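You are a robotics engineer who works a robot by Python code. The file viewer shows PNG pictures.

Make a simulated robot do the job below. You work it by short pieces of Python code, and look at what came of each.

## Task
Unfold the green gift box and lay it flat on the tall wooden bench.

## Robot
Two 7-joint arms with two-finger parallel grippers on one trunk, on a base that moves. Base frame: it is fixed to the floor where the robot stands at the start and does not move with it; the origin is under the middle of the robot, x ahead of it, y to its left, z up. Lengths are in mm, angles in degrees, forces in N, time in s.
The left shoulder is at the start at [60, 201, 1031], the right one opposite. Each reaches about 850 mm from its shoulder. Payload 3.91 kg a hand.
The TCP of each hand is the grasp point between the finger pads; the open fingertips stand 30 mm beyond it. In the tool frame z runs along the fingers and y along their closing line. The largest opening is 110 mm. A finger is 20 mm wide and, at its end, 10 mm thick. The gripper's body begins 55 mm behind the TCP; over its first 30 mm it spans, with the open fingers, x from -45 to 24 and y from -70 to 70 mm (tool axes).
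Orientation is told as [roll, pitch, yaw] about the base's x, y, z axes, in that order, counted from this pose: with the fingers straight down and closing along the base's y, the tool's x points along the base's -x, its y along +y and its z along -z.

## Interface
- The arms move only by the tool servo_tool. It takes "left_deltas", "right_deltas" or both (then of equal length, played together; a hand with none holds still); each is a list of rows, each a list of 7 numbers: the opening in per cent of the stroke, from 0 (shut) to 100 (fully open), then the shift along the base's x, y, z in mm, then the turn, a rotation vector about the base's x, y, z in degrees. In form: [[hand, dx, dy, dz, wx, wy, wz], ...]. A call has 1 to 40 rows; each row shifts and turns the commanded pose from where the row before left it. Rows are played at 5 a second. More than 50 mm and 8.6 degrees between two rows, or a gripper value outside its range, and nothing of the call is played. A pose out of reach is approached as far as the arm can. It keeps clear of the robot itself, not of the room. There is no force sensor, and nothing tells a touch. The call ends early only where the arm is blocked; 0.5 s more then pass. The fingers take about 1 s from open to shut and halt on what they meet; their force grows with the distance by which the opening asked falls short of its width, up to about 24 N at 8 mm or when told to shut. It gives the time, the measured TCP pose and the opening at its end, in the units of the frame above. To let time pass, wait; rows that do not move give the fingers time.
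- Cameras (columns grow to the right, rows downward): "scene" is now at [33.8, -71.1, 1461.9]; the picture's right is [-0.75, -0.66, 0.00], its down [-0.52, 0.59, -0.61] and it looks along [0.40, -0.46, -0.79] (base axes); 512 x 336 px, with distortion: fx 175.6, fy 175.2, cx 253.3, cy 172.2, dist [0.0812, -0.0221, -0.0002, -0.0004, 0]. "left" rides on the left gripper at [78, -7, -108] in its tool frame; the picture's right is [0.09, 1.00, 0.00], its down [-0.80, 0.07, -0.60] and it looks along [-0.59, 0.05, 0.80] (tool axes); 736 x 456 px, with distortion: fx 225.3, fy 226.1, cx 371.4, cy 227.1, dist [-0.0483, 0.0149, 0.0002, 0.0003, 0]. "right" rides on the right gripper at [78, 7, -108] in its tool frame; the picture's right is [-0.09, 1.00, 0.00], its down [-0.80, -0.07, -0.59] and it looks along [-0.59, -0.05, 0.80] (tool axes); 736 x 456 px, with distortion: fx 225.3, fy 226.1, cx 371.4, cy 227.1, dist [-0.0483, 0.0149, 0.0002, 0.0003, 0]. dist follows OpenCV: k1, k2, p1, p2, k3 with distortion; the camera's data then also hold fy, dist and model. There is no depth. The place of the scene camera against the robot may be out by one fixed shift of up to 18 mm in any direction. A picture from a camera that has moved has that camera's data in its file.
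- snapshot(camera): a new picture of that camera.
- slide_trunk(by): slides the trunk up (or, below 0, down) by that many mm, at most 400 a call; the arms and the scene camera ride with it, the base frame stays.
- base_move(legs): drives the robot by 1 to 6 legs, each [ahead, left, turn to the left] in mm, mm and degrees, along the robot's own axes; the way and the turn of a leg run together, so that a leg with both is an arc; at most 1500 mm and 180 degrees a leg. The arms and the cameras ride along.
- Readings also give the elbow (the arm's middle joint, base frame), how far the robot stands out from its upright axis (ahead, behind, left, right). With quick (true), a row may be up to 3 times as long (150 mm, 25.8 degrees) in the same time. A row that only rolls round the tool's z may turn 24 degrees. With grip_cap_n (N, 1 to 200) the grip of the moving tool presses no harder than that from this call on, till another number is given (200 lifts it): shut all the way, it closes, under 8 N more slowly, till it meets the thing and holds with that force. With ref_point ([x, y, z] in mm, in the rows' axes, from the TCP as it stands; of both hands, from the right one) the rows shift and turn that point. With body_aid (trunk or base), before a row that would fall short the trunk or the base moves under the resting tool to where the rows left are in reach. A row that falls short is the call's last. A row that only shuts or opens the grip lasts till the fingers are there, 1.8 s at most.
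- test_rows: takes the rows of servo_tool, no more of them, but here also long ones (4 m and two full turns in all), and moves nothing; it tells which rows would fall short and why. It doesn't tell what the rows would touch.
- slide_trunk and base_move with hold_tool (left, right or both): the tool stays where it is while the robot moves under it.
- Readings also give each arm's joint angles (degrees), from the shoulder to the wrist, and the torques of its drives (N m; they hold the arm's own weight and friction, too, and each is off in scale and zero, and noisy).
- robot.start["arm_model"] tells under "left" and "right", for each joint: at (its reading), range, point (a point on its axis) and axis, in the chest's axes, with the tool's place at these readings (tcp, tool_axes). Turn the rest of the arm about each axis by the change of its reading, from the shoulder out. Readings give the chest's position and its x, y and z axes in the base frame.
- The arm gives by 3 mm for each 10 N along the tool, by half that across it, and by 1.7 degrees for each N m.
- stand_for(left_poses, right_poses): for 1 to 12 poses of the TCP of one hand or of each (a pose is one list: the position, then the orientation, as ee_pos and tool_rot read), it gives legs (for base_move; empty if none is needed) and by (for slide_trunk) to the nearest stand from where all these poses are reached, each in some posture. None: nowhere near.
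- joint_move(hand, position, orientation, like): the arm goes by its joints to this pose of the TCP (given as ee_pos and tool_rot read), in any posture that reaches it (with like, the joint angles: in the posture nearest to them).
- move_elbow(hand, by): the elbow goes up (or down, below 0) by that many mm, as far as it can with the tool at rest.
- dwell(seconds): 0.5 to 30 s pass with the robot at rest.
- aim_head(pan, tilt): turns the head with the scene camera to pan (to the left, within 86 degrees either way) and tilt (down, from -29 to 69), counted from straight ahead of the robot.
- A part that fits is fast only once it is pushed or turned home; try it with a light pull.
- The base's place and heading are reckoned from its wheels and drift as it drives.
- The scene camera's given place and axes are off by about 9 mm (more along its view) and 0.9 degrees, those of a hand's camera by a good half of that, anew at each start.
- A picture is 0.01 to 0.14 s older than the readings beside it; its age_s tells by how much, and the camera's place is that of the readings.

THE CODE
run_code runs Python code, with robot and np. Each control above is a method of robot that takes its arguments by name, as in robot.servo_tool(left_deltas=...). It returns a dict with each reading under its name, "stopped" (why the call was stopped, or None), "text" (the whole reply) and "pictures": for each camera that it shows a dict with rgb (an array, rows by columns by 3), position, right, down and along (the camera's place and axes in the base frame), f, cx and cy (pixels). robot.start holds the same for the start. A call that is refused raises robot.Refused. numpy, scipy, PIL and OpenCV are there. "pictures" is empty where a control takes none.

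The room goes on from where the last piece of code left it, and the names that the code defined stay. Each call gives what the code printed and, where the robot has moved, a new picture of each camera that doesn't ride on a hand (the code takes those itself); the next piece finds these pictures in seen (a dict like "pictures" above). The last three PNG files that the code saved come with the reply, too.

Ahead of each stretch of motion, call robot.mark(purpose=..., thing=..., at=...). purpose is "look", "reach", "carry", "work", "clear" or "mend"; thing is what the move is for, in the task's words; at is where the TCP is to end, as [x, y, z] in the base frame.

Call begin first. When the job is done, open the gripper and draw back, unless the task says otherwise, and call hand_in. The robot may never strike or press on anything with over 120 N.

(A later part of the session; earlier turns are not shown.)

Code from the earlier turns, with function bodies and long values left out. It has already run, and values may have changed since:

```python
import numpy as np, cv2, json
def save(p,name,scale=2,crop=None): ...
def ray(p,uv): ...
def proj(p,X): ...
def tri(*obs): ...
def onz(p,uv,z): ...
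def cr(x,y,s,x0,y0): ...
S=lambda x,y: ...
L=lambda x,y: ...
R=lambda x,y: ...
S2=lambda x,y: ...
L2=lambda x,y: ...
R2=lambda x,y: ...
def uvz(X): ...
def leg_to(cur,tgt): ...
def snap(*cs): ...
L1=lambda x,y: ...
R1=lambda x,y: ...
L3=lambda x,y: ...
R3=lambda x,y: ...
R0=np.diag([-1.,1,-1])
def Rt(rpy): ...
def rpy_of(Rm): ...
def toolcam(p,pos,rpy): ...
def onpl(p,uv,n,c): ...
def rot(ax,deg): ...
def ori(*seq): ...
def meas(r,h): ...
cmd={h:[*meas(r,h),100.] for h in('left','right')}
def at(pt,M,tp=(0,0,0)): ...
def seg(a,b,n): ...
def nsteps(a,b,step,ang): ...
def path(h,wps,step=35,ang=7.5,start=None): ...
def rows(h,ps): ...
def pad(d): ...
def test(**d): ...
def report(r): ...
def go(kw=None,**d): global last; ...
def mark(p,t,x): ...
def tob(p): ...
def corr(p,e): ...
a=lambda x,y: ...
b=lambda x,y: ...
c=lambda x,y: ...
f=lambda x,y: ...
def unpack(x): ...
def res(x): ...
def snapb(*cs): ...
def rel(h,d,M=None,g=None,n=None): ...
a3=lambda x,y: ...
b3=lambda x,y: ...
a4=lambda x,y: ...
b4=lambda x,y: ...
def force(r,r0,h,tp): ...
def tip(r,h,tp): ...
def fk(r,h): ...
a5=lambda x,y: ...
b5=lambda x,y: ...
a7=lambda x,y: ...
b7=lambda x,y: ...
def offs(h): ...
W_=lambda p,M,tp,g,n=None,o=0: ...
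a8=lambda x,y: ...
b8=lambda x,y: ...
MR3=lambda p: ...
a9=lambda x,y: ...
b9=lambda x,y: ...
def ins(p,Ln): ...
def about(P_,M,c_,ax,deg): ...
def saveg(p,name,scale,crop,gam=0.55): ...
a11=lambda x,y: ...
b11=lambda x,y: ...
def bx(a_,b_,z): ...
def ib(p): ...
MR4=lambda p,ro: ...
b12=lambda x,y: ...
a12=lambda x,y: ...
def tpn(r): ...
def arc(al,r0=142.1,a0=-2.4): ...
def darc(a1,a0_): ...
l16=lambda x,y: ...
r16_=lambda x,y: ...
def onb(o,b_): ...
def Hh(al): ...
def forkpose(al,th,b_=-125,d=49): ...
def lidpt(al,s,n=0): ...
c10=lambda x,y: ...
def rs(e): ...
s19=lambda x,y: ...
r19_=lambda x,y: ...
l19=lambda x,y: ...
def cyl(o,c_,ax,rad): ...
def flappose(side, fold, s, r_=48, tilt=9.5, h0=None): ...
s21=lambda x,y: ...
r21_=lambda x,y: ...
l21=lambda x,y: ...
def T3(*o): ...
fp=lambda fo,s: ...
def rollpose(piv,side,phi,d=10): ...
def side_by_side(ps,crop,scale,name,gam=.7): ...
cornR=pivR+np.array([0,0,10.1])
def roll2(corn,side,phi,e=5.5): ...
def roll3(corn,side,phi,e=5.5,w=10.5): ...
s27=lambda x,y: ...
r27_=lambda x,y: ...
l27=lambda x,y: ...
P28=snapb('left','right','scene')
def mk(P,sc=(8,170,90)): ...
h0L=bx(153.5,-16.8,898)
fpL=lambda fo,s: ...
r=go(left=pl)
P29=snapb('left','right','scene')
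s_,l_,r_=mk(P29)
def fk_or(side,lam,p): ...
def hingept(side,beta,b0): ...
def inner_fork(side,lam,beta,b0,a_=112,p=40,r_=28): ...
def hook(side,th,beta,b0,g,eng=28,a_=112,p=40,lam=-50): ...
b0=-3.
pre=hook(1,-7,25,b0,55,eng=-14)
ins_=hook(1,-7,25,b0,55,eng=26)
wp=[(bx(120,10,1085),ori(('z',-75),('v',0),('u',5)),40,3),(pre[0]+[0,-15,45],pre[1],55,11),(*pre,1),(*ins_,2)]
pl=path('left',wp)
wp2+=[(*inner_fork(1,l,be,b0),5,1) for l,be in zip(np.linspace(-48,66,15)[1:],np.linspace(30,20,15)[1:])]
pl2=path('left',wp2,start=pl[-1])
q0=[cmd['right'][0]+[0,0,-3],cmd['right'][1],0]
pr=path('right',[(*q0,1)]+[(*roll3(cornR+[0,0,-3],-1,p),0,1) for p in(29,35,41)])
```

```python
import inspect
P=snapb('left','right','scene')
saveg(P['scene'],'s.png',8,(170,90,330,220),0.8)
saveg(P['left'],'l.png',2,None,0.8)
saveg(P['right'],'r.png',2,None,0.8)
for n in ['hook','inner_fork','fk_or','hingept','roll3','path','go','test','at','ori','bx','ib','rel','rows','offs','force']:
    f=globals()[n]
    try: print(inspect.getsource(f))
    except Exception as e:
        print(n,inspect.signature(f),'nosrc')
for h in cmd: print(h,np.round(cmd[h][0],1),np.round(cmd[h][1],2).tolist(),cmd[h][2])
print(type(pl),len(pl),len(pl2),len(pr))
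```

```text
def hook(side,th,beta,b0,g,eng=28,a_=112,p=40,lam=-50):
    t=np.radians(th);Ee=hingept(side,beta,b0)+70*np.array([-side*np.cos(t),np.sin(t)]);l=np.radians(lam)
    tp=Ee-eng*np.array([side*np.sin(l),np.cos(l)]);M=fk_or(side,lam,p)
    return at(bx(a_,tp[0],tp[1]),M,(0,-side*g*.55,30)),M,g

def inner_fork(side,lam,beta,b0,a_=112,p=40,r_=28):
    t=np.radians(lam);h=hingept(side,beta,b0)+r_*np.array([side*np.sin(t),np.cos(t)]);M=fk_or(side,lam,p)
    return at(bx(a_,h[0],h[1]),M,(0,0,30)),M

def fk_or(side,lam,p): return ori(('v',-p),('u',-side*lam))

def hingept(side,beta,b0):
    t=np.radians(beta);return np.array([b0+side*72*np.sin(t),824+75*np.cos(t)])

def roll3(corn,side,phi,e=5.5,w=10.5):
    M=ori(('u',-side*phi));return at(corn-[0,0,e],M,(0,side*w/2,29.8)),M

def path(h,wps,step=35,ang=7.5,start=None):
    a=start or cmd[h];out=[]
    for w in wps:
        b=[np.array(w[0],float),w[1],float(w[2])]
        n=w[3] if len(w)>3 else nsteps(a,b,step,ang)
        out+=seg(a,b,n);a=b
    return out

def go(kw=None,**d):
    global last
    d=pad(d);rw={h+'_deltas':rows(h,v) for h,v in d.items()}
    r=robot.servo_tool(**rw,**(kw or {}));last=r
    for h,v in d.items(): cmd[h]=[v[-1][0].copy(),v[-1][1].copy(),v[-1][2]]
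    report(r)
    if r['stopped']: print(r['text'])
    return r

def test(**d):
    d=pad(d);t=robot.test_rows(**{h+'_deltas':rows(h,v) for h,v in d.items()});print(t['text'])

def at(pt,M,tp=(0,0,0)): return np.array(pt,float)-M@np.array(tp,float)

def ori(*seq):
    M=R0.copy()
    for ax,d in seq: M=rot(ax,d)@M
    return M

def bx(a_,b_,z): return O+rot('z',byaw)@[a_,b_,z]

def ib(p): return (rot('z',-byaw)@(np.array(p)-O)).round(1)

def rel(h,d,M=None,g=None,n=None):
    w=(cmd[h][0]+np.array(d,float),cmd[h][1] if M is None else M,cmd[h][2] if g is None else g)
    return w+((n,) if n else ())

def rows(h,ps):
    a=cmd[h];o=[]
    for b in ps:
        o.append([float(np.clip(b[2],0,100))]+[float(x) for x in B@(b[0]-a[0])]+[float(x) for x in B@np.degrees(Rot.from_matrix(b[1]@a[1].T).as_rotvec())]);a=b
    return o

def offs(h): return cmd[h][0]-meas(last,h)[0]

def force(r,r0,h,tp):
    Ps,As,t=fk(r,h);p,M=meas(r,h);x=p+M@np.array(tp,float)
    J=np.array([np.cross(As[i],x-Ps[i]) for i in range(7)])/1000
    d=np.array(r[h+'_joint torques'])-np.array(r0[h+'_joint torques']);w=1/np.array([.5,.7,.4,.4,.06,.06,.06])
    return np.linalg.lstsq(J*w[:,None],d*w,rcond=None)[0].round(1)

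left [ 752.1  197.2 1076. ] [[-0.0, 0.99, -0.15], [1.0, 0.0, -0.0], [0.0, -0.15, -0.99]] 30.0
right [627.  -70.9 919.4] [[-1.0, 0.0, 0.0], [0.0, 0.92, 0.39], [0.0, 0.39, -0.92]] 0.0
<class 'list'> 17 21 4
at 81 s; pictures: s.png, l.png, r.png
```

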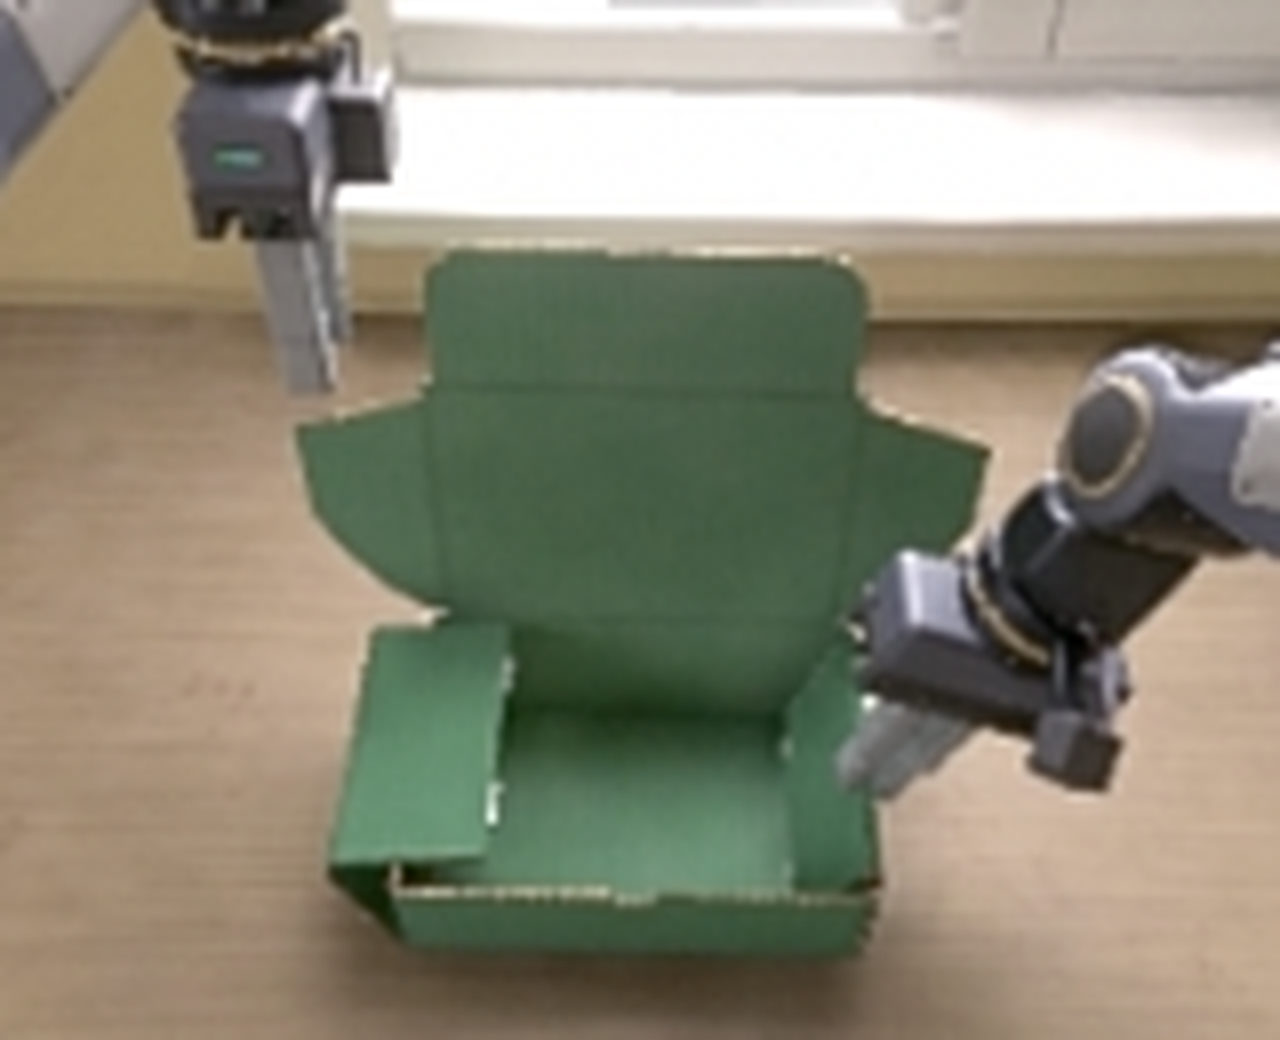

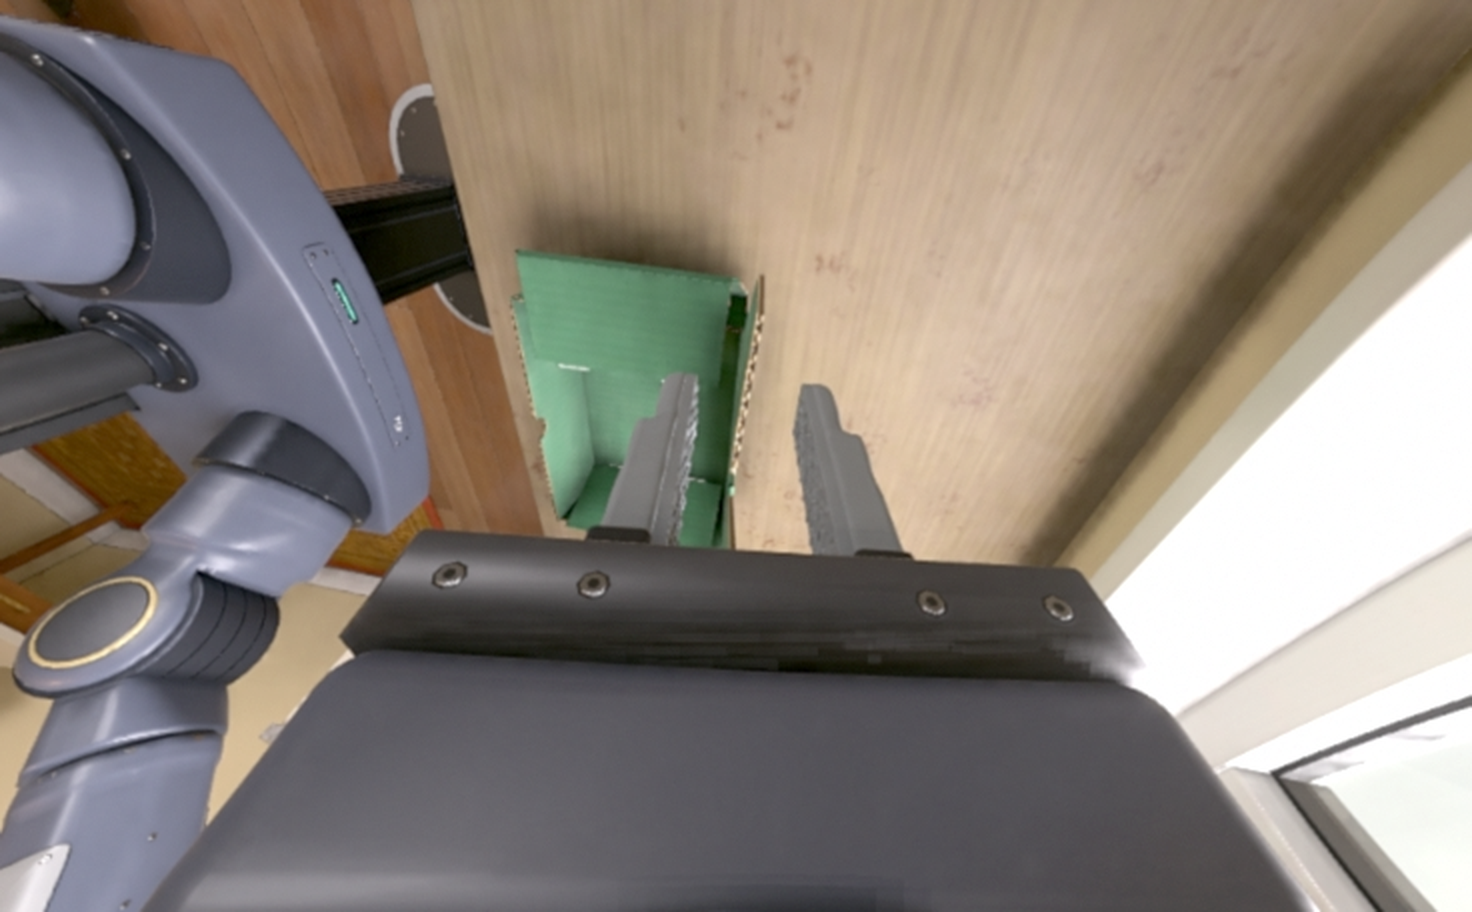

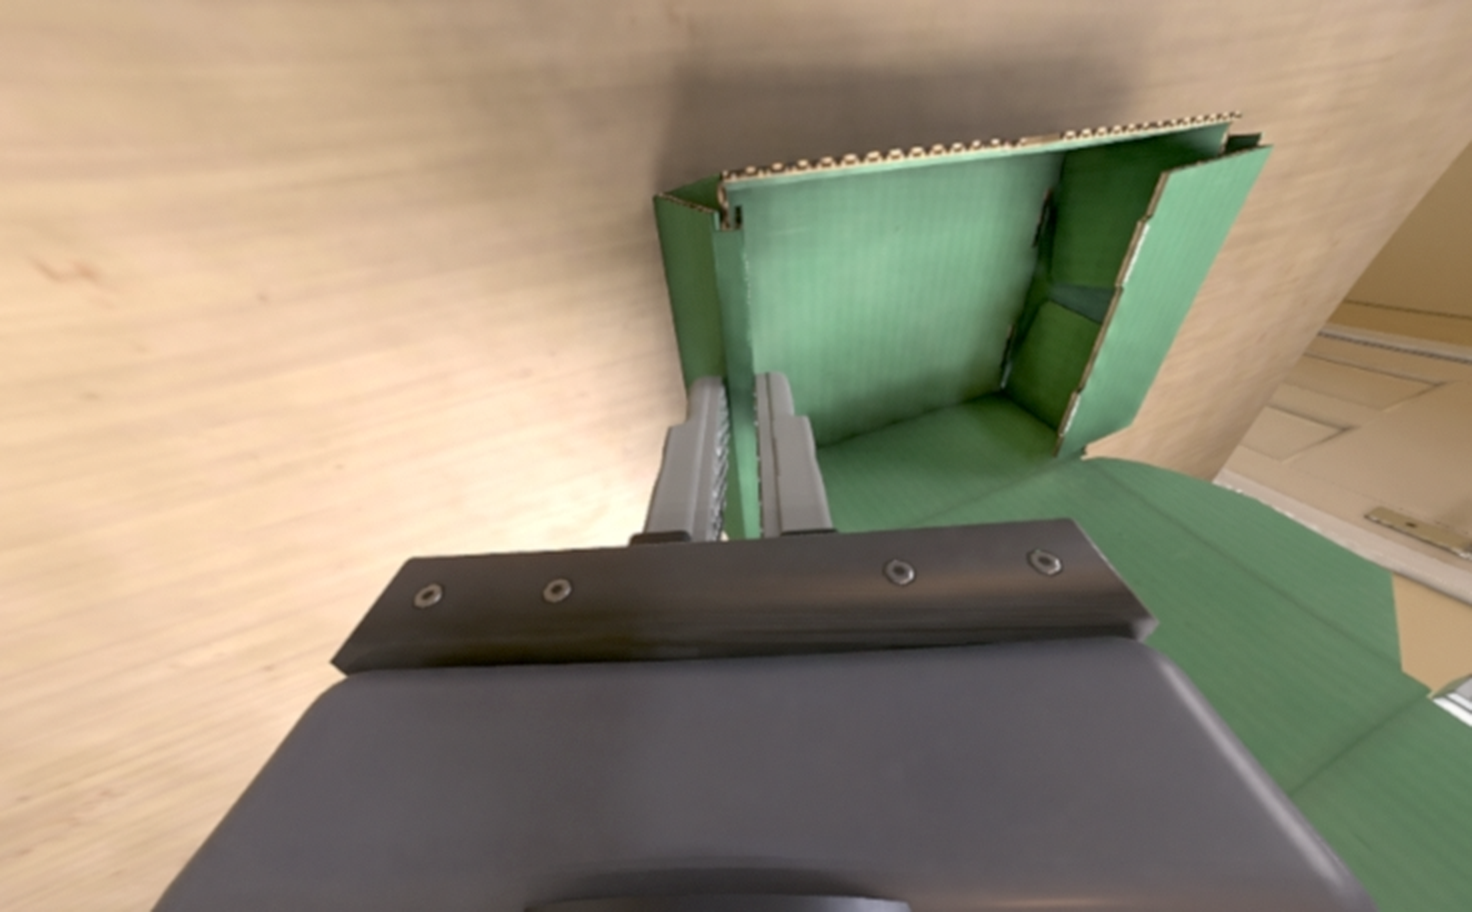

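```python
print(R0)
def show(pp):
    for i,(p,M,g) in enumerate(pp):
        print(i,'g',round(g,1),'tip+',ib(p+M@[0,g*.55,30]),'tip-',ib(p+M@[0,-g*.55,30]),'z',M[:,2].round(2),'x',M[:,0].round(2))
show(pl);print();show(pl2);print();show(pr)
print(cornR)
```

```text
[[-1.  0.  0.]
 [ 0.  1.  0.]
 [ 0.  0. -1.]]
0 g 33.3 tip+ [ 175.4   26.5 1047.4] tip- [ 139.    23.3 1050.9] z [-0.1   0.02 -1.  ] x [-0.09  1.    0.03]
1 g 36.7 tip+ [ 158.5   22.2 1051.3] tip- [ 118.8   15.2 1052.8] z [-0.05  0.05 -1.  ] x [-0.17  0.98  0.06]
2 g 40.0 tip+ [ 141.3   18.3 1055.6] tip- [  98.7    6.9 1054.6] z [-0.    0.09 -1.  ] x [-0.26  0.96  0.08]
3 g 41.4 tip+ [ 141.6   13.8 1048.1] tip- [  99.    -1.1 1042.5] z [ 0.09  0.11 -0.99] x [-0.34  0.94  0.07]
4 g 42.7 tip+ [ 141.4    9.6 1041. ] tip- [  99.5   -9.  1030.7] z [ 0.18  0.14 -0.97] x [-0.41  0.91  0.05]
5 g 44.1 tip+ [ 140.7    5.5 1034.3] tip- [ 100.3  -16.6 1019. ] z [ 0.26  0.17 -0.95] x [-0.49  0.87  0.02]
6 g 45.5 tip+ [ 139.4    1.4 1027.8] tip- [ 101.3  -24.  1007.6] z [ 0.34  0.21 -0.92] x [-0.55  0.83 -0.01]
7 g 46.8 tip+ [ 137.5   -2.5 1021.5] tip- [102.6 -31.1 996.5] z [ 0.41  0.26 -0.87] x [-0.61  0.79 -0.06]
8 g 48.2 tip+ [ 134.9   -6.6 1015.3] tip- [104.  -37.9 985.7] z [ 0.48  0.31 -0.82] x [-0.66  0.75 -0.1 ]
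9 g 49.5 tip+ [ 131.6  -10.6 1009.2] tip- [105.6 -44.5 975.3] z [ 0.53  0.36 -0.77] x [-0.7   0.7  -0.16]
10 g 50.9 tip+ [ 127.7  -14.9 1003. ] tip- [107.2 -50.8 965.2] z [ 0.58  0.41 -0.7 ] x [-0.73  0.65 -0.22]
11 g 52.3 tip+ [123.1 -19.3 996.8] tip- [108.9 -56.7 955.6] z [ 0.61  0.47 -0.64] x [-0.75  0.59 -0.28]
12 g 53.6 tip+ [117.8 -23.9 990.4] tip- [110.5 -62.4 946.3] z [ 0.63  0.53 -0.57] x [-0.76  0.54 -0.35]
13 g 55.0 tip+ [112.  -28.9 983.8] tip- [112.  -67.8 937.4] z [ 0.64  0.59 -0.49] x [-0.77  0.49 -0.41]
14 g 55.0 tip+ [112.  -13.9 938.8] tip- [112.  -52.8 892.4] z [ 0.64  0.59 -0.49] x [-0.77  0.49 -0.41]
15 g 55.0 tip+ [112.    1.4 925.9] tip- [112.  -37.5 879.6] z [ 0.64  0.59 -0.49] x [-0.77  0.49 -0.41]
16 g 55.0 tip+ [112.   16.8 913.1] tip- [112.  -22.1 866.7] z [ 0.64  0.59 -0.49] x [-0.77  0.49 -0.41]

0 g 52.5 tip+ [112.   17.7 918.2] tip- [112.  -19.4 874. ] z [ 0.64  0.59 -0.49] x [-0.77  0.49 -0.41]
1 g 50.0 tip+ [112.   18.7 923.4] tip- [112.  -16.7 881.3] z [ 0.64  0.59 -0.49] x [-0.77  0.49 -0.41]
2 g 42.5 tip+ [112.   20.  923.6] tip- [112.  -10.  887.8] z [ 0.64  0.59 -0.49] x [-0.77  0.49 -0.41]
3 g 35.0 tip+ [112.   21.4 923.8] tip- [112.   -3.4 894.3] z [ 0.64  0.59 -0.49] x [-0.77  0.49 -0.41]
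4 g 25.5 tip+ [112.   21.4 921.2] tip- [112.    3.3 899.7] z [ 0.64  0.59 -0.49] x [-0.77  0.49 -0.41]
5 g 16.0 tip+ [112.   21.3 918.5] tip- [112.   10.  905.1] z [ 0.64  0.59 -0.49] x [-0.77  0.49 -0.41]
6 g 5.0 tip+ [112.   14.  909.7] tip- [112.   10.4 905.6] z [ 0.64  0.57 -0.51] x [-0.77  0.48 -0.43]
7 g 5.0 tip+ [112.   16.4 912.7] tip- [112.   12.2 909.1] z [ 0.64  0.49 -0.59] x [-0.77  0.41 -0.49]
8 g 5.0 tip+ [112.   19.1 915.1] tip- [112.   14.4 912.2] z [ 0.64  0.4  -0.65] x [-0.77  0.34 -0.55]
9 g 5.0 tip+ [112.   22.  917.1] tip- [112.   16.9 914.9] z [ 0.64  0.31 -0.7 ] x [-0.77  0.26 -0.59]
10 g 5.0 tip+ [112.   25.  918.5] tip- [112.   19.7 917. ] z [ 0.64  0.2  -0.74] x [-0.77  0.17 -0.62]
11 g 5.0 tip+ [112.   28.2 919.3] tip- [112.   22.8 918.6] z [ 0.64  0.1  -0.76] x [-0.77  0.08 -0.64]
12 g 5.0 tip+ [112.   31.4 919.5] tip- [112.   25.9 919.6] z [ 0.64 -0.01 -0.77] x [-0.77 -0.01 -0.64]
13 g 5.0 tip+ [112.   34.5 919.2] tip- [112.   29.1 920.1] z [ 0.64 -0.12 -0.76] x [-0.77 -0.1  -0.63]
14 g 5.0 tip+ [112.   37.5 918.3] tip- [112.   32.2 919.9] z [ 0.64 -0.23 -0.73] x [-0.77 -0.19 -0.61]
15 g 5.0 tip+ [112.   40.2 916.9] tip- [112.   35.3 919.2] z [ 0.64 -0.33 -0.69] x [-0.77 -0.27 -0.58]
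16 g 5.0 tip+ [112.   42.7 915. ] tip- [112.   38.1 918. ] z [ 0.64 -0.42 -0.64] x [-0.77 -0.35 -0.54]
17 g 5.0 tip+ [112.   44.8 912.6] tip- [112.   40.7 916.2] z [ 0.64 -0.51 -0.57] x [-0.77 -0.43 -0.48]
18 g 5.0 tip+ [112.   46.4 909.8] tip- [112.   42.9 914. ] z [ 0.64 -0.58 -0.5 ] x [-0.77 -0.49 -0.42]
19 g 5.0 tip+ [112.   47.6 906.7] tip- [112.   44.7 911.4] z [ 0.64 -0.65 -0.41] x [-0.77 -0.54 -0.34]
20 g 5.0 tip+ [112.   48.3 903.4] tip- [112.   46.1 908.4] z [ 0.64 -0.7  -0.31] x [-0.77 -0.59 -0.26]

0 g 0.0 tip+ [  55.  -225.2  888.8] tip- [  55.  -225.2  888.8] z [ 0.    0.39 -0.92] x [-1.  0.  0.]
1 g 0.0 tip+ [  55.  -225.7  889.2] tip- [  55.  -225.7  889.2] z [ 0.    0.48 -0.87] x [-1.  0.  0.]
2 g 0.0 tip+ [  55.  -225.9  889.6] tip- [  55.  -225.9  889.6] z [ 0.    0.57 -0.82] x [-1.  0.  0.]
3 g 0.0 tip+ [  55.  -226.3  890.1] tip- [  55.  -226.3  890.1] z [ 0.    0.66 -0.75] x [-1.  0.  0.]
[627.   -64.35 895.3 ]
at 81 s; pictures: none, as the robot has not moved
```

```python
def hp(side,beta,b0,z0=824,L=76):
    t=np.radians(beta);return np.array([b0+side*L*np.sin(t),z0+L*np.cos(t)])
def lowtip(side,b_,z_,g,a_=112,p=40,lam=-50):
    M=fk_or(side,lam,p);return at(bx(a_,b_,z_),M,(0,-side*g*.55,30)),M,g
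def uptip(side,b_,z_,g,a_=112,p=40,lam=-50):
    M=fk_or(side,lam,p);return at(bx(a_,b_,z_),M,(0,side*g*.55,30)),M,g
def fork2(side,lam,beta,b0,g=5,a_=112,p=40,r_=35):
    t=np.radians(lam);h=hp(side,beta,b0)+r_*np.array([side*np.sin(t),np.cos(t)]);M=fk_or(side,lam,p)
    return at(bx(a_,h[0],h[1]),M,(0,0,30)),M,g
print(hp(1,23,-2))
w1=lowtip(1,-68,937,42)
pl=[[p.copy(),M,min(g,42)] for p,M,g in pl[:3]]
pl+=path('left',[w1+(11,),lowtip(1,-61,894,42)+(1,),lowtip(1,-43,882,42)+(1,),lowtip(1,-26,874,42)+(1,)],start=pl[-1])
show(pl)
test(left=pl,right=pr)
def close_up(side,b0,beta=23):
    o=[]
    for th,g in((5,27),(14,21),(23,15),(32,10)):
        t=np.radians(th);q=hp(side,beta,b0)+36*np.array([-side*np.cos(t),np.sin(t)])+4*np.array([side*np.sin(t),np.cos(t)])
        o.append(list(uptip(side,q[0],q[1],g)))
    return o
pl2=close_up(1,-2)+[list(fork2(1,l,b_,-2)) for l,b_ in zip(np.linspace(-50,66,15),np.linspace(26,20,15))]
show(pl2)
test(left=pl+pl2,right=pr)
```

```text
[ 27.7  893.96]
0 g 33.3 tip+ [ 175.4   26.5 1047.4] tip- [ 139.    23.3 1050.9] z [-0.1   0.02 -1.  ] x [-0.09  1.    0.03]
1 g 36.7 tip+ [ 158.5   22.2 1051.3] tip- [ 118.8   15.2 1052.8] z [-0.05  0.05 -1.  ] x [-0.17  0.98  0.06]
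2 g 40.0 tip+ [ 141.3   18.3 1055.6] tip- [  98.7    6.9 1054.6] z [-0.    0.09 -1.  ] x [-0.26  0.96  0.08]
3 g 40.2 tip+ [ 141.    13.2 1047.5] tip- [  99.6   -1.3 1042.1] z [ 0.09  0.11 -0.99] x [-0.34  0.94  0.07]
4 g 40.4 tip+ [ 140.3    8.2 1039.7] tip- [ 100.6   -9.3 1029.9] z [ 0.18  0.14 -0.97] x [-0.41  0.91  0.05]
5 g 40.5 tip+ [ 139.1    3.3 1032. ] tip- [ 101.9  -17.  1018. ] z [ 0.26  0.17 -0.95] x [-0.49  0.87  0.02]
6 g 40.7 tip+ [ 137.4   -1.6 1024.6] tip- [ 103.3  -24.4 1006.5] z [ 0.34  0.21 -0.92] x [-0.55  0.83 -0.01]
7 g 40.9 tip+ [ 135.3   -6.5 1017.2] tip- [104.8 -31.5 995.4] z [ 0.41  0.26 -0.87] x [-0.61  0.79 -0.06]
8 g 41.1 tip+ [ 132.6  -11.5 1009.9] tip- [106.3 -38.3 984.7] z [ 0.48  0.31 -0.82] x [-0.66  0.75 -0.1 ]
9 g 41.3 tip+ [ 129.4  -16.5 1002.6] tip- [107.8 -44.7 974.4] z [ 0.53  0.36 -0.77] x [-0.7   0.7  -0.16]
10 g 41.5 tip+ [125.8 -21.7 995.2] tip- [109.1 -50.9 964.4] z [ 0.58  0.41 -0.7 ] x [-0.73  0.65 -0.22]
11 g 41.6 tip+ [121.6 -27.  987.8] tip- [110.3 -56.9 954.9] z [ 0.61  0.47 -0.64] x [-0.75  0.59 -0.28]
12 g 41.8 tip+ [117.  -32.5 980.2] tip- [111.3 -62.5 945.8] z [ 0.63  0.53 -0.57] x [-0.76  0.54 -0.35]
13 g 42.0 tip+ [112.  -38.3 972.4] tip- [112. -68. 937.] z [ 0.64  0.59 -0.49] x [-0.77  0.49 -0.41]
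14 g 42.0 tip+ [112.  -31.3 929.4] tip- [112. -61. 894.] z [ 0.64  0.59 -0.49] x [-0.77  0.49 -0.41]
15 g 42.0 tip+ [112.  -13.3 917.4] tip- [112. -43. 882.] z [ 0.64  0.59 -0.49] x [-0.77  0.49 -0.41]
16 g 42.0 tip+ [112.    3.7 909.4] tip- [112. -26. 874.] z [ 0.64  0.59 -0.49] x [-0.77  0.49 -0.41]
every row is in reach
0 g 27 tip+ [112.   -7.8 901.1] tip- [112.  -26.9 878.3] z [ 0.64  0.59 -0.49] x [-0.77  0.49 -0.41]
1 g 21 tip+ [112.   -6.3 906.5] tip- [112.  -21.1 888.9] z [ 0.64  0.59 -0.49] x [-0.77  0.49 -0.41]
2 g 15 tip+ [112.   -3.9 911.7] tip- [112.  -14.5 899.1] z [ 0.64  0.59 -0.49] x [-0.77  0.49 -0.41]
3 g 10 tip+ [112.   -0.7 916.4] tip- [112.   -7.8 908. ] z [ 0.64  0.59 -0.49] x [-0.77  0.49 -0.41]
4 g 5 tip+ [112.    6.3 916.9] tip- [112.    2.7 912.7] z [ 0.64  0.59 -0.49] x [-0.77  0.49 -0.41]
5 g 5 tip+ [112.    9.6 920.5] tip- [112.    5.5 916.9] z [ 0.64  0.51 -0.57] x [-0.77  0.43 -0.48]
6 g 5 tip+ [112.   13.3 923.5] tip- [112.    8.7 920.5] z [ 0.64  0.42 -0.64] x [-0.77  0.35 -0.54]
7 g 5 tip+ [112.   17.4 925.9] tip- [112.   12.4 923.6] z [ 0.64  0.33 -0.69] x [-0.77  0.27 -0.58]
8 g 5 tip+ [112.   21.7 927.6] tip- [112.   16.5 926. ] z [ 0.64  0.22 -0.73] x [-0.77  0.19 -0.62]
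9 g 5 tip+ [112.   26.2 928.5] tip- [112.   20.8 927.7] z [ 0.64  0.11 -0.76] x [-0.77  0.1  -0.64]
10 g 5 tip+ [112.   30.8 928.7] tip- [112.   25.3 928.7] z [ 0.64  0.   -0.77] x [-0.77  0.   -0.64]
11 g 5 tip+ [112.   35.3 928.2] tip- [112.   29.8 929. ] z [ 0.64 -0.11 -0.76] x [-0.77 -0.09 -0.64]
12 g 5 tip+ [112.   39.6 927. ] tip- [112.   34.3 928.5] z [ 0.64 -0.21 -0.74] x [-0.77 -0.18 -0.62]
13 g 5 tip+ [112.   43.7 925.1] tip- [112.   38.7 927.4] z [ 0.64 -0.32 -0.7 ] x [-0.77 -0.27 -0.58]
14 g 5 tip+ [112.   47.4 922.5] tip- [112.   42.8 925.5] z [ 0.64 -0.42 -0.64] x [-0.77 -0.35 -0.54]
15 g 5 tip+ [112.   50.7 919.4] tip- [112.   46.5 923. ] z [ 0.64 -0.5  -0.58] x [-0.77 -0.42 -0.48]
16 g 5 tip+ [112.   53.4 915.7] tip- [112.   49.9 919.9] z [ 0.64 -0.58 -0.5 ] x [-0.77 -0.49 -0.42]
17 g 5 tip+ [112.   55.6 911.6] tip- [112.   52.6 916.2] z [ 0.64 -0.65 -0.41] x [-0.77 -0.54 -0.34]
18 g 5 tip+ [112.   57.1 907.1] tip- [112.   54.8 912.2] z [ 0.64 -0.7  -0.31] x [-0.77 -0.59 -0.26]
every row is in reach
at 81 s; pictures: scene
```

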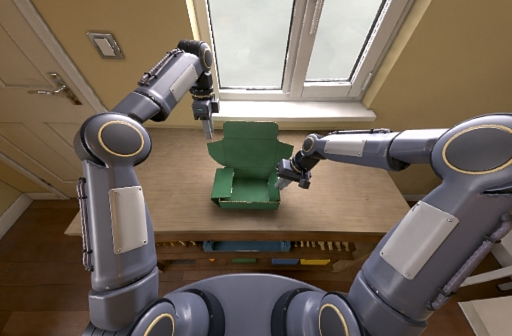

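```python
mark('reach','left inner wall of the green gift box',pl[-1][0])
r=go(left=pl[:15],right=pr)
P=snapb('left','right','scene')
saveg(P['scene'],'s.png',8,(170,90,330,220),0.8)
saveg(P['left'],'l.png',2,None,0.8)
saveg(P['right'],'r.png',2,None,0.8)
```

```text
left tcp [661.7 101.7 927.9] err [-3.  -0.5  1.4] rot err [ 0.1 -0.1 -0.1] w 45.4 q [-44.0, 55.4, -5.7, 102.1, -83.5, 71.1, 79.0] tau [-4.46, -14.53, -0.26, -3.94, -0.87, 0.67, -0.11]
right tcp [627.4 -79.5 915.7] err [0.4 0.4 3. ] rot err [-0.  -0.2 -0.3] w 10.1 q [23.8, 35.1, 23.0, 102.3, 11.0, 46.3, -11.9] tau [-3.47, -11.38, 2.66, -1.49, -0.22, -0.29, 0.11]
t 85.3 stopped None chest z 1031.3
at 85 s; pictures: scene, s.png, l.png, r.png
```

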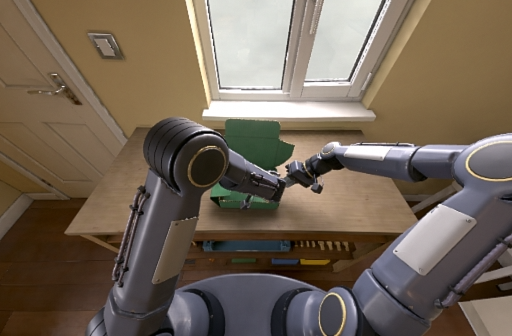

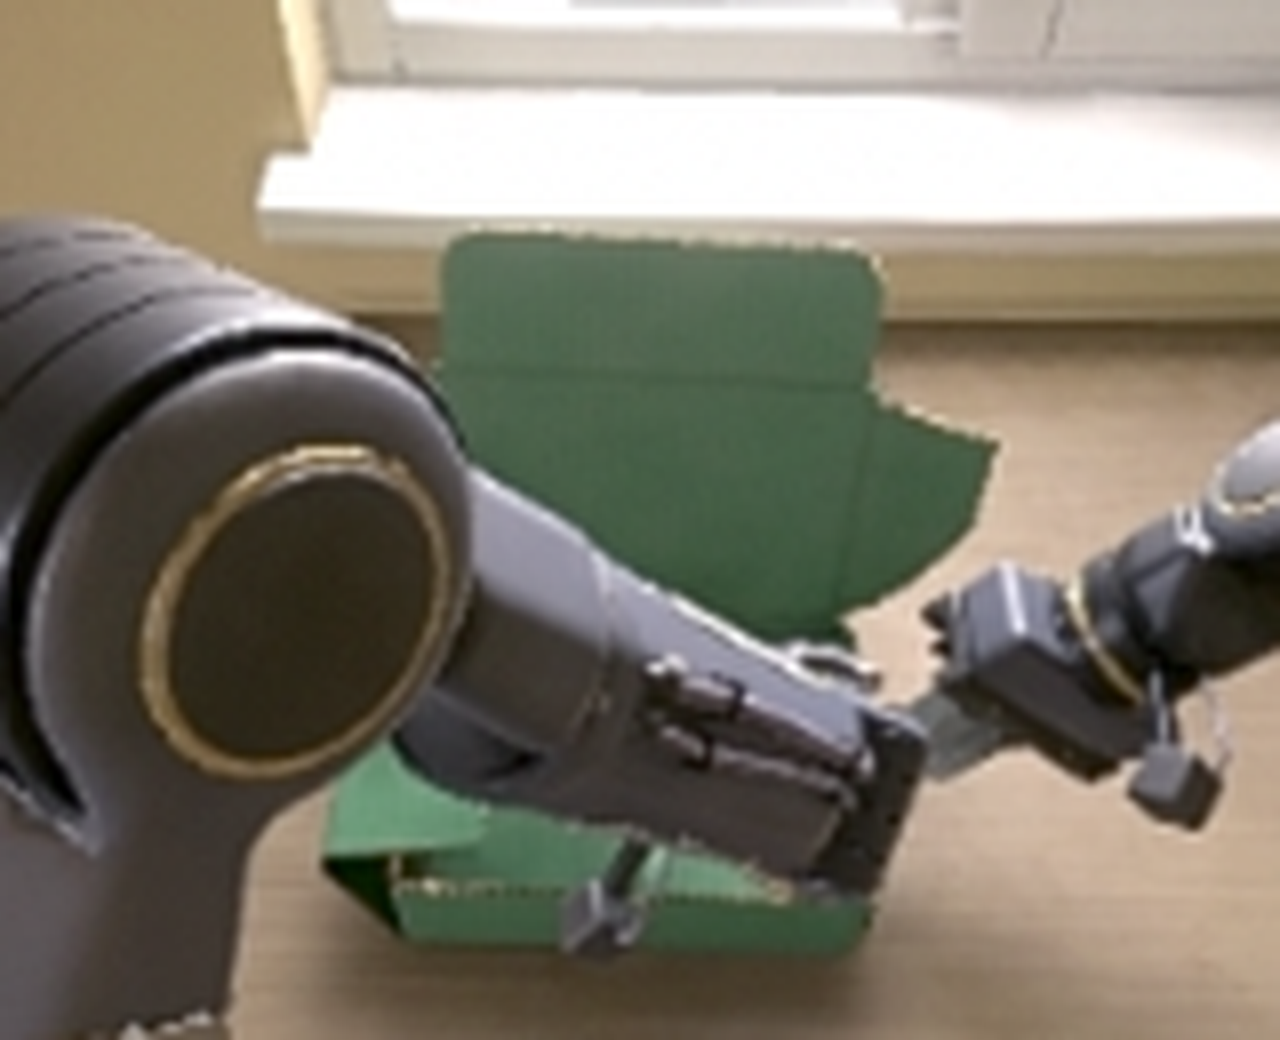

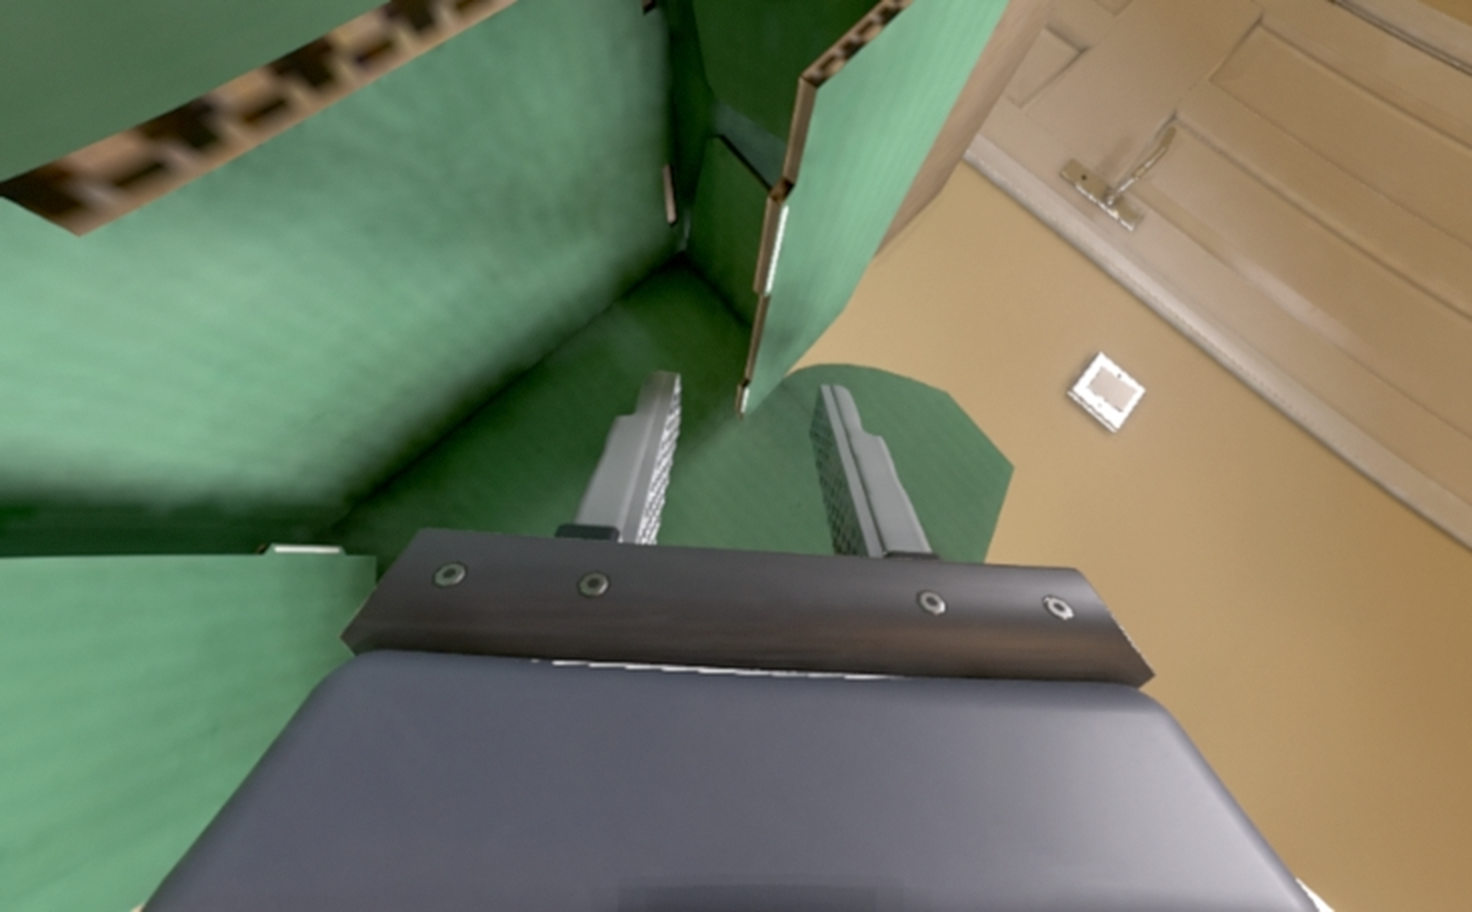

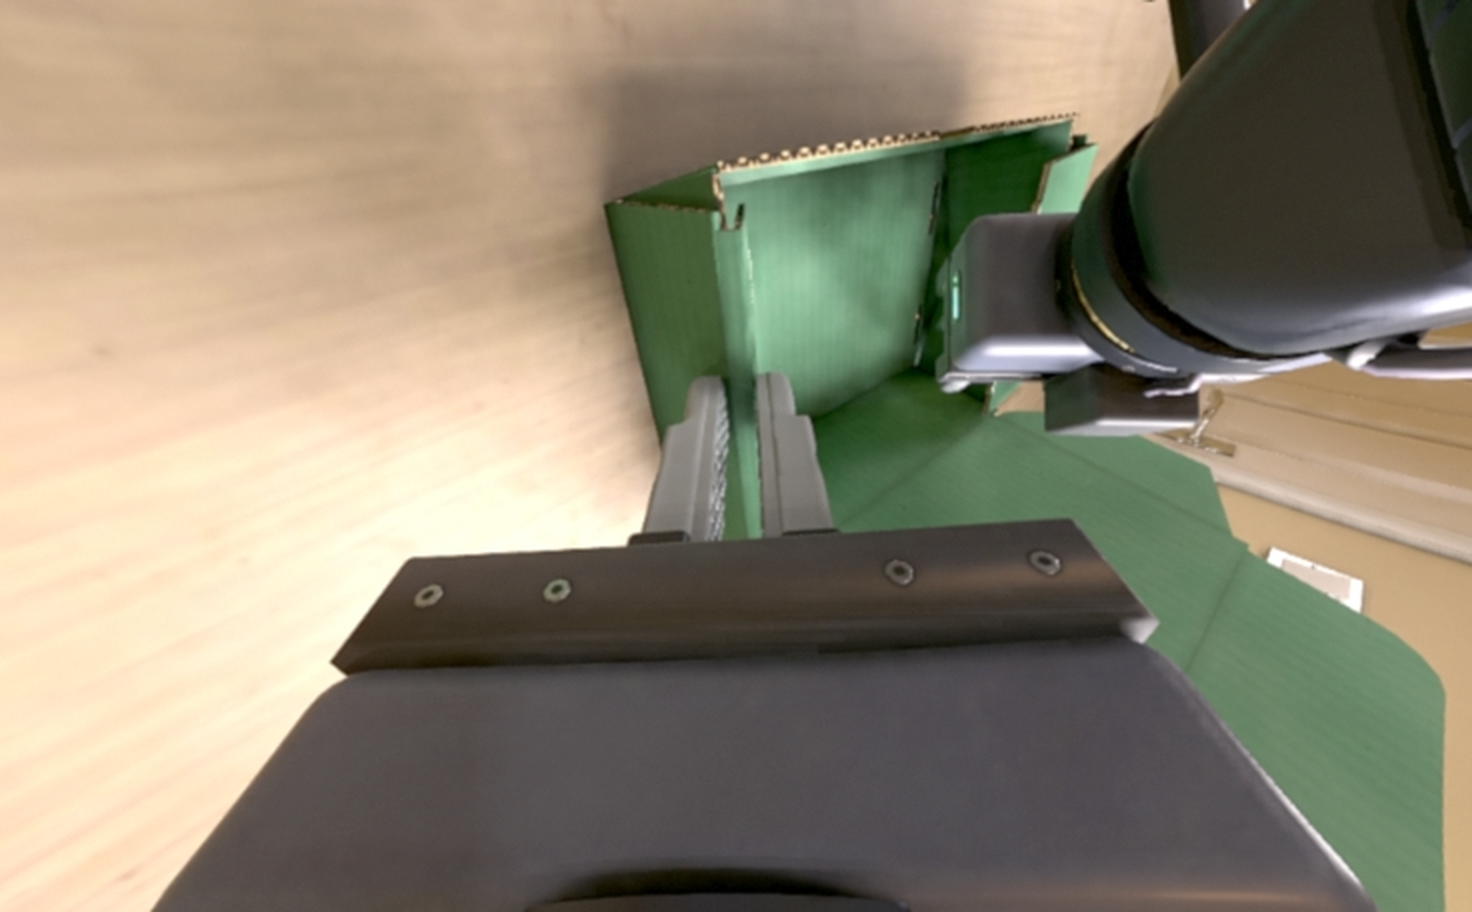

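```python
s_,l_,r_=mk(P)
print('free edge front',T3(l_(812,82),r_(1049,162)))
print('free edge front s',T3(l_(812,82),s_(484,838)))
print('hinge front',T3(r_(1097,145),s_(324,858)))
print('front wall top left',T3(r_(1077,115),s_(398,886)))
print('back left floor corner',T3(l_(683,257),r_(915,370)))
print('tuck corner r', onb(s_(872,387),-216))
for tp in((0,-23,30),(0,23,30)): print(ib(tip(r,'left',tp)))
save(P['right'],'r.png',5,(420,40,620,220))
save(P['left'],'l.png',4,(280,0,520,230))
```

```text
free edge front (array([  3.6, -47.8, 911.6]), [1.8, 1.8])
free edge front s (array([  8.7, -43.7, 911.1]), [1.3, 1.3])
hinge front (array([  2.3,  28.4, 905.8]), [0.3, 0.3])
front wall top left (array([-11.9,  -6.6, 903.5]), [1.3, 1.3])
back left floor corner (array([149. ,  -4. , 835.3]), [0.9, 0.9])
tuck corner r [ 148.  -216.  1062.9]
[109.  -61.4 895.5]
[109.  -31.9 930.8]
at 85 s; pictures: r.png, l.png
```

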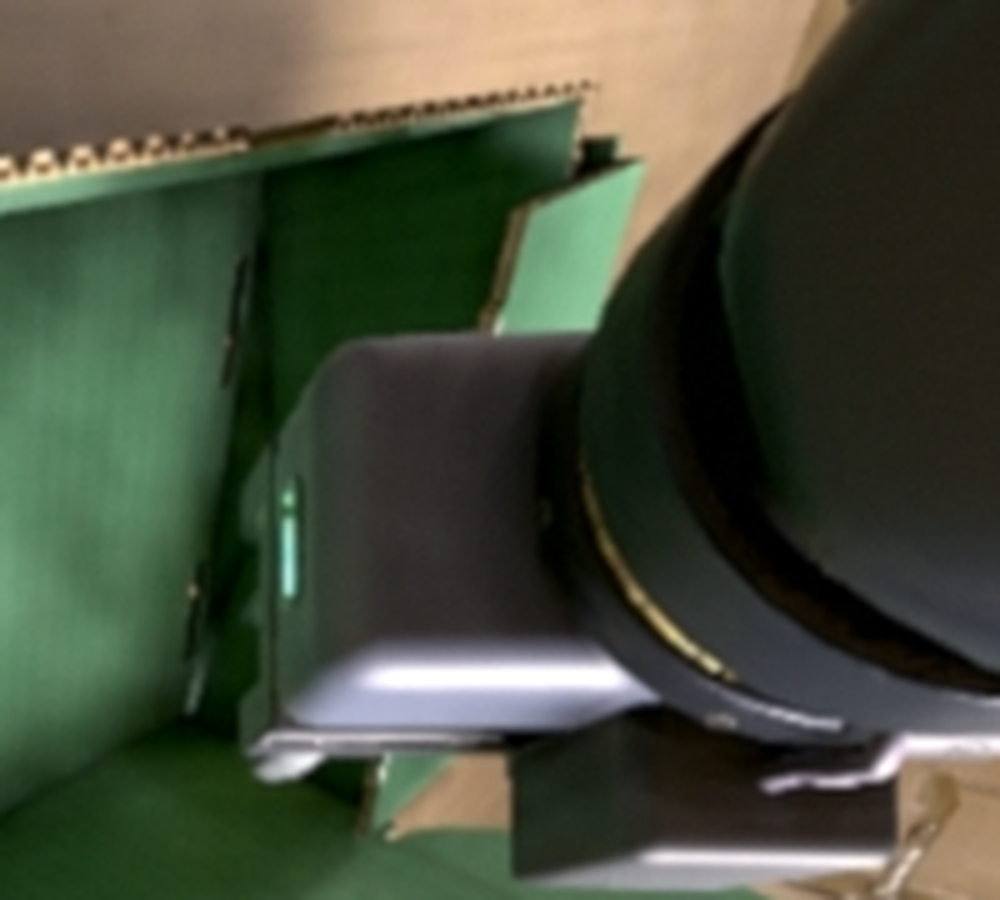

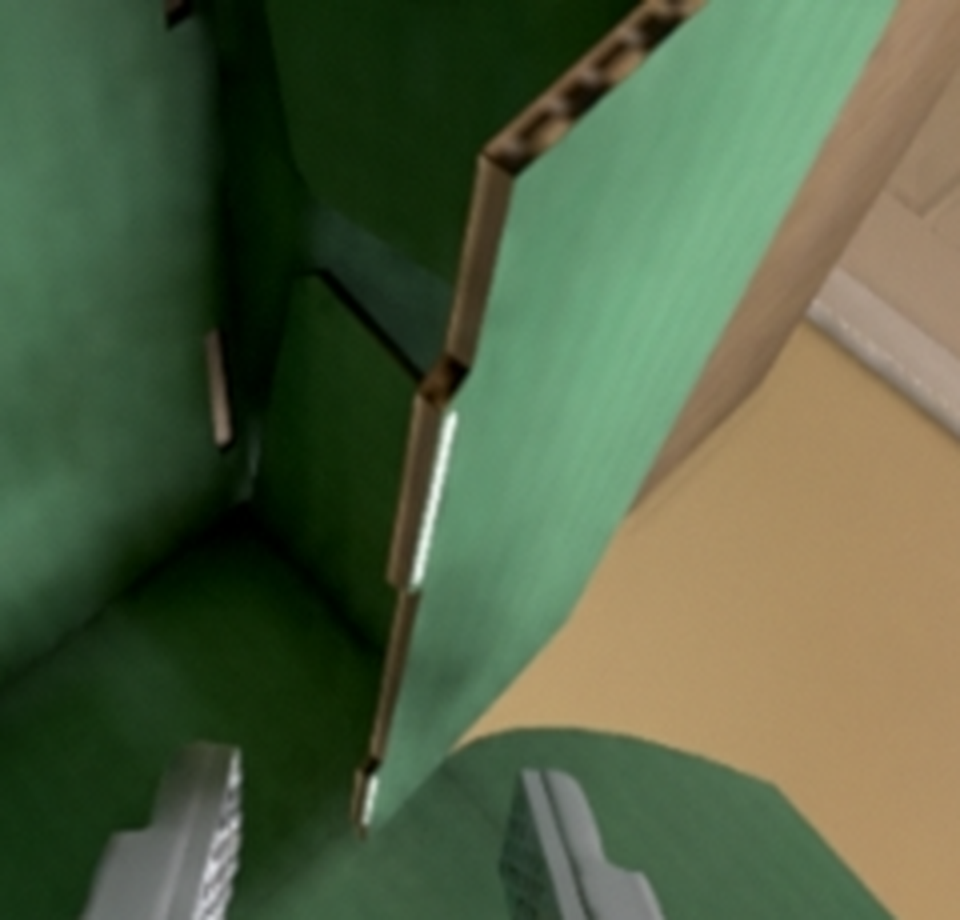

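```python
mark('work','left inner wall of the green gift box',pl2[11][0])
r=go(left=pl[15:]+pl2[:12])
P=snapb('left','right','scene')
saveg(P['scene'],'s.png',8,(170,90,330,220),0.8)
saveg(P['left'],'l.png',2,None,0.8)
saveg(P['right'],'r.png',2,None,0.8)
```

```text
left tcp [663.9 204.2 953.6] err [-0.8  2.5  2.2] rot err [-0.   0.   0.3] w 6.5 q [-15.3, 22.2, -6.3, 121.1, -98.2, 13.5, 99.5] tau [-4.95, -8.06, 2.12, -3.54, -0.09, -0.89, 0.0]
right tcp [628.4 -78.6 916.7] err [1.4 1.3 4. ] rot err [ 0.2 -0.1 -0.2] w 10.1 q [24.0, 35.3, 23.0, 102.1, 11.2, 46.6, -12.1] tau [-3.39, -10.43, 2.44, -1.47, -0.26, -0.31, 0.13]
t 88.5 stopped None chest z 1030.5
at 89 s; pictures: scene, s.png, l.png, r.png
```

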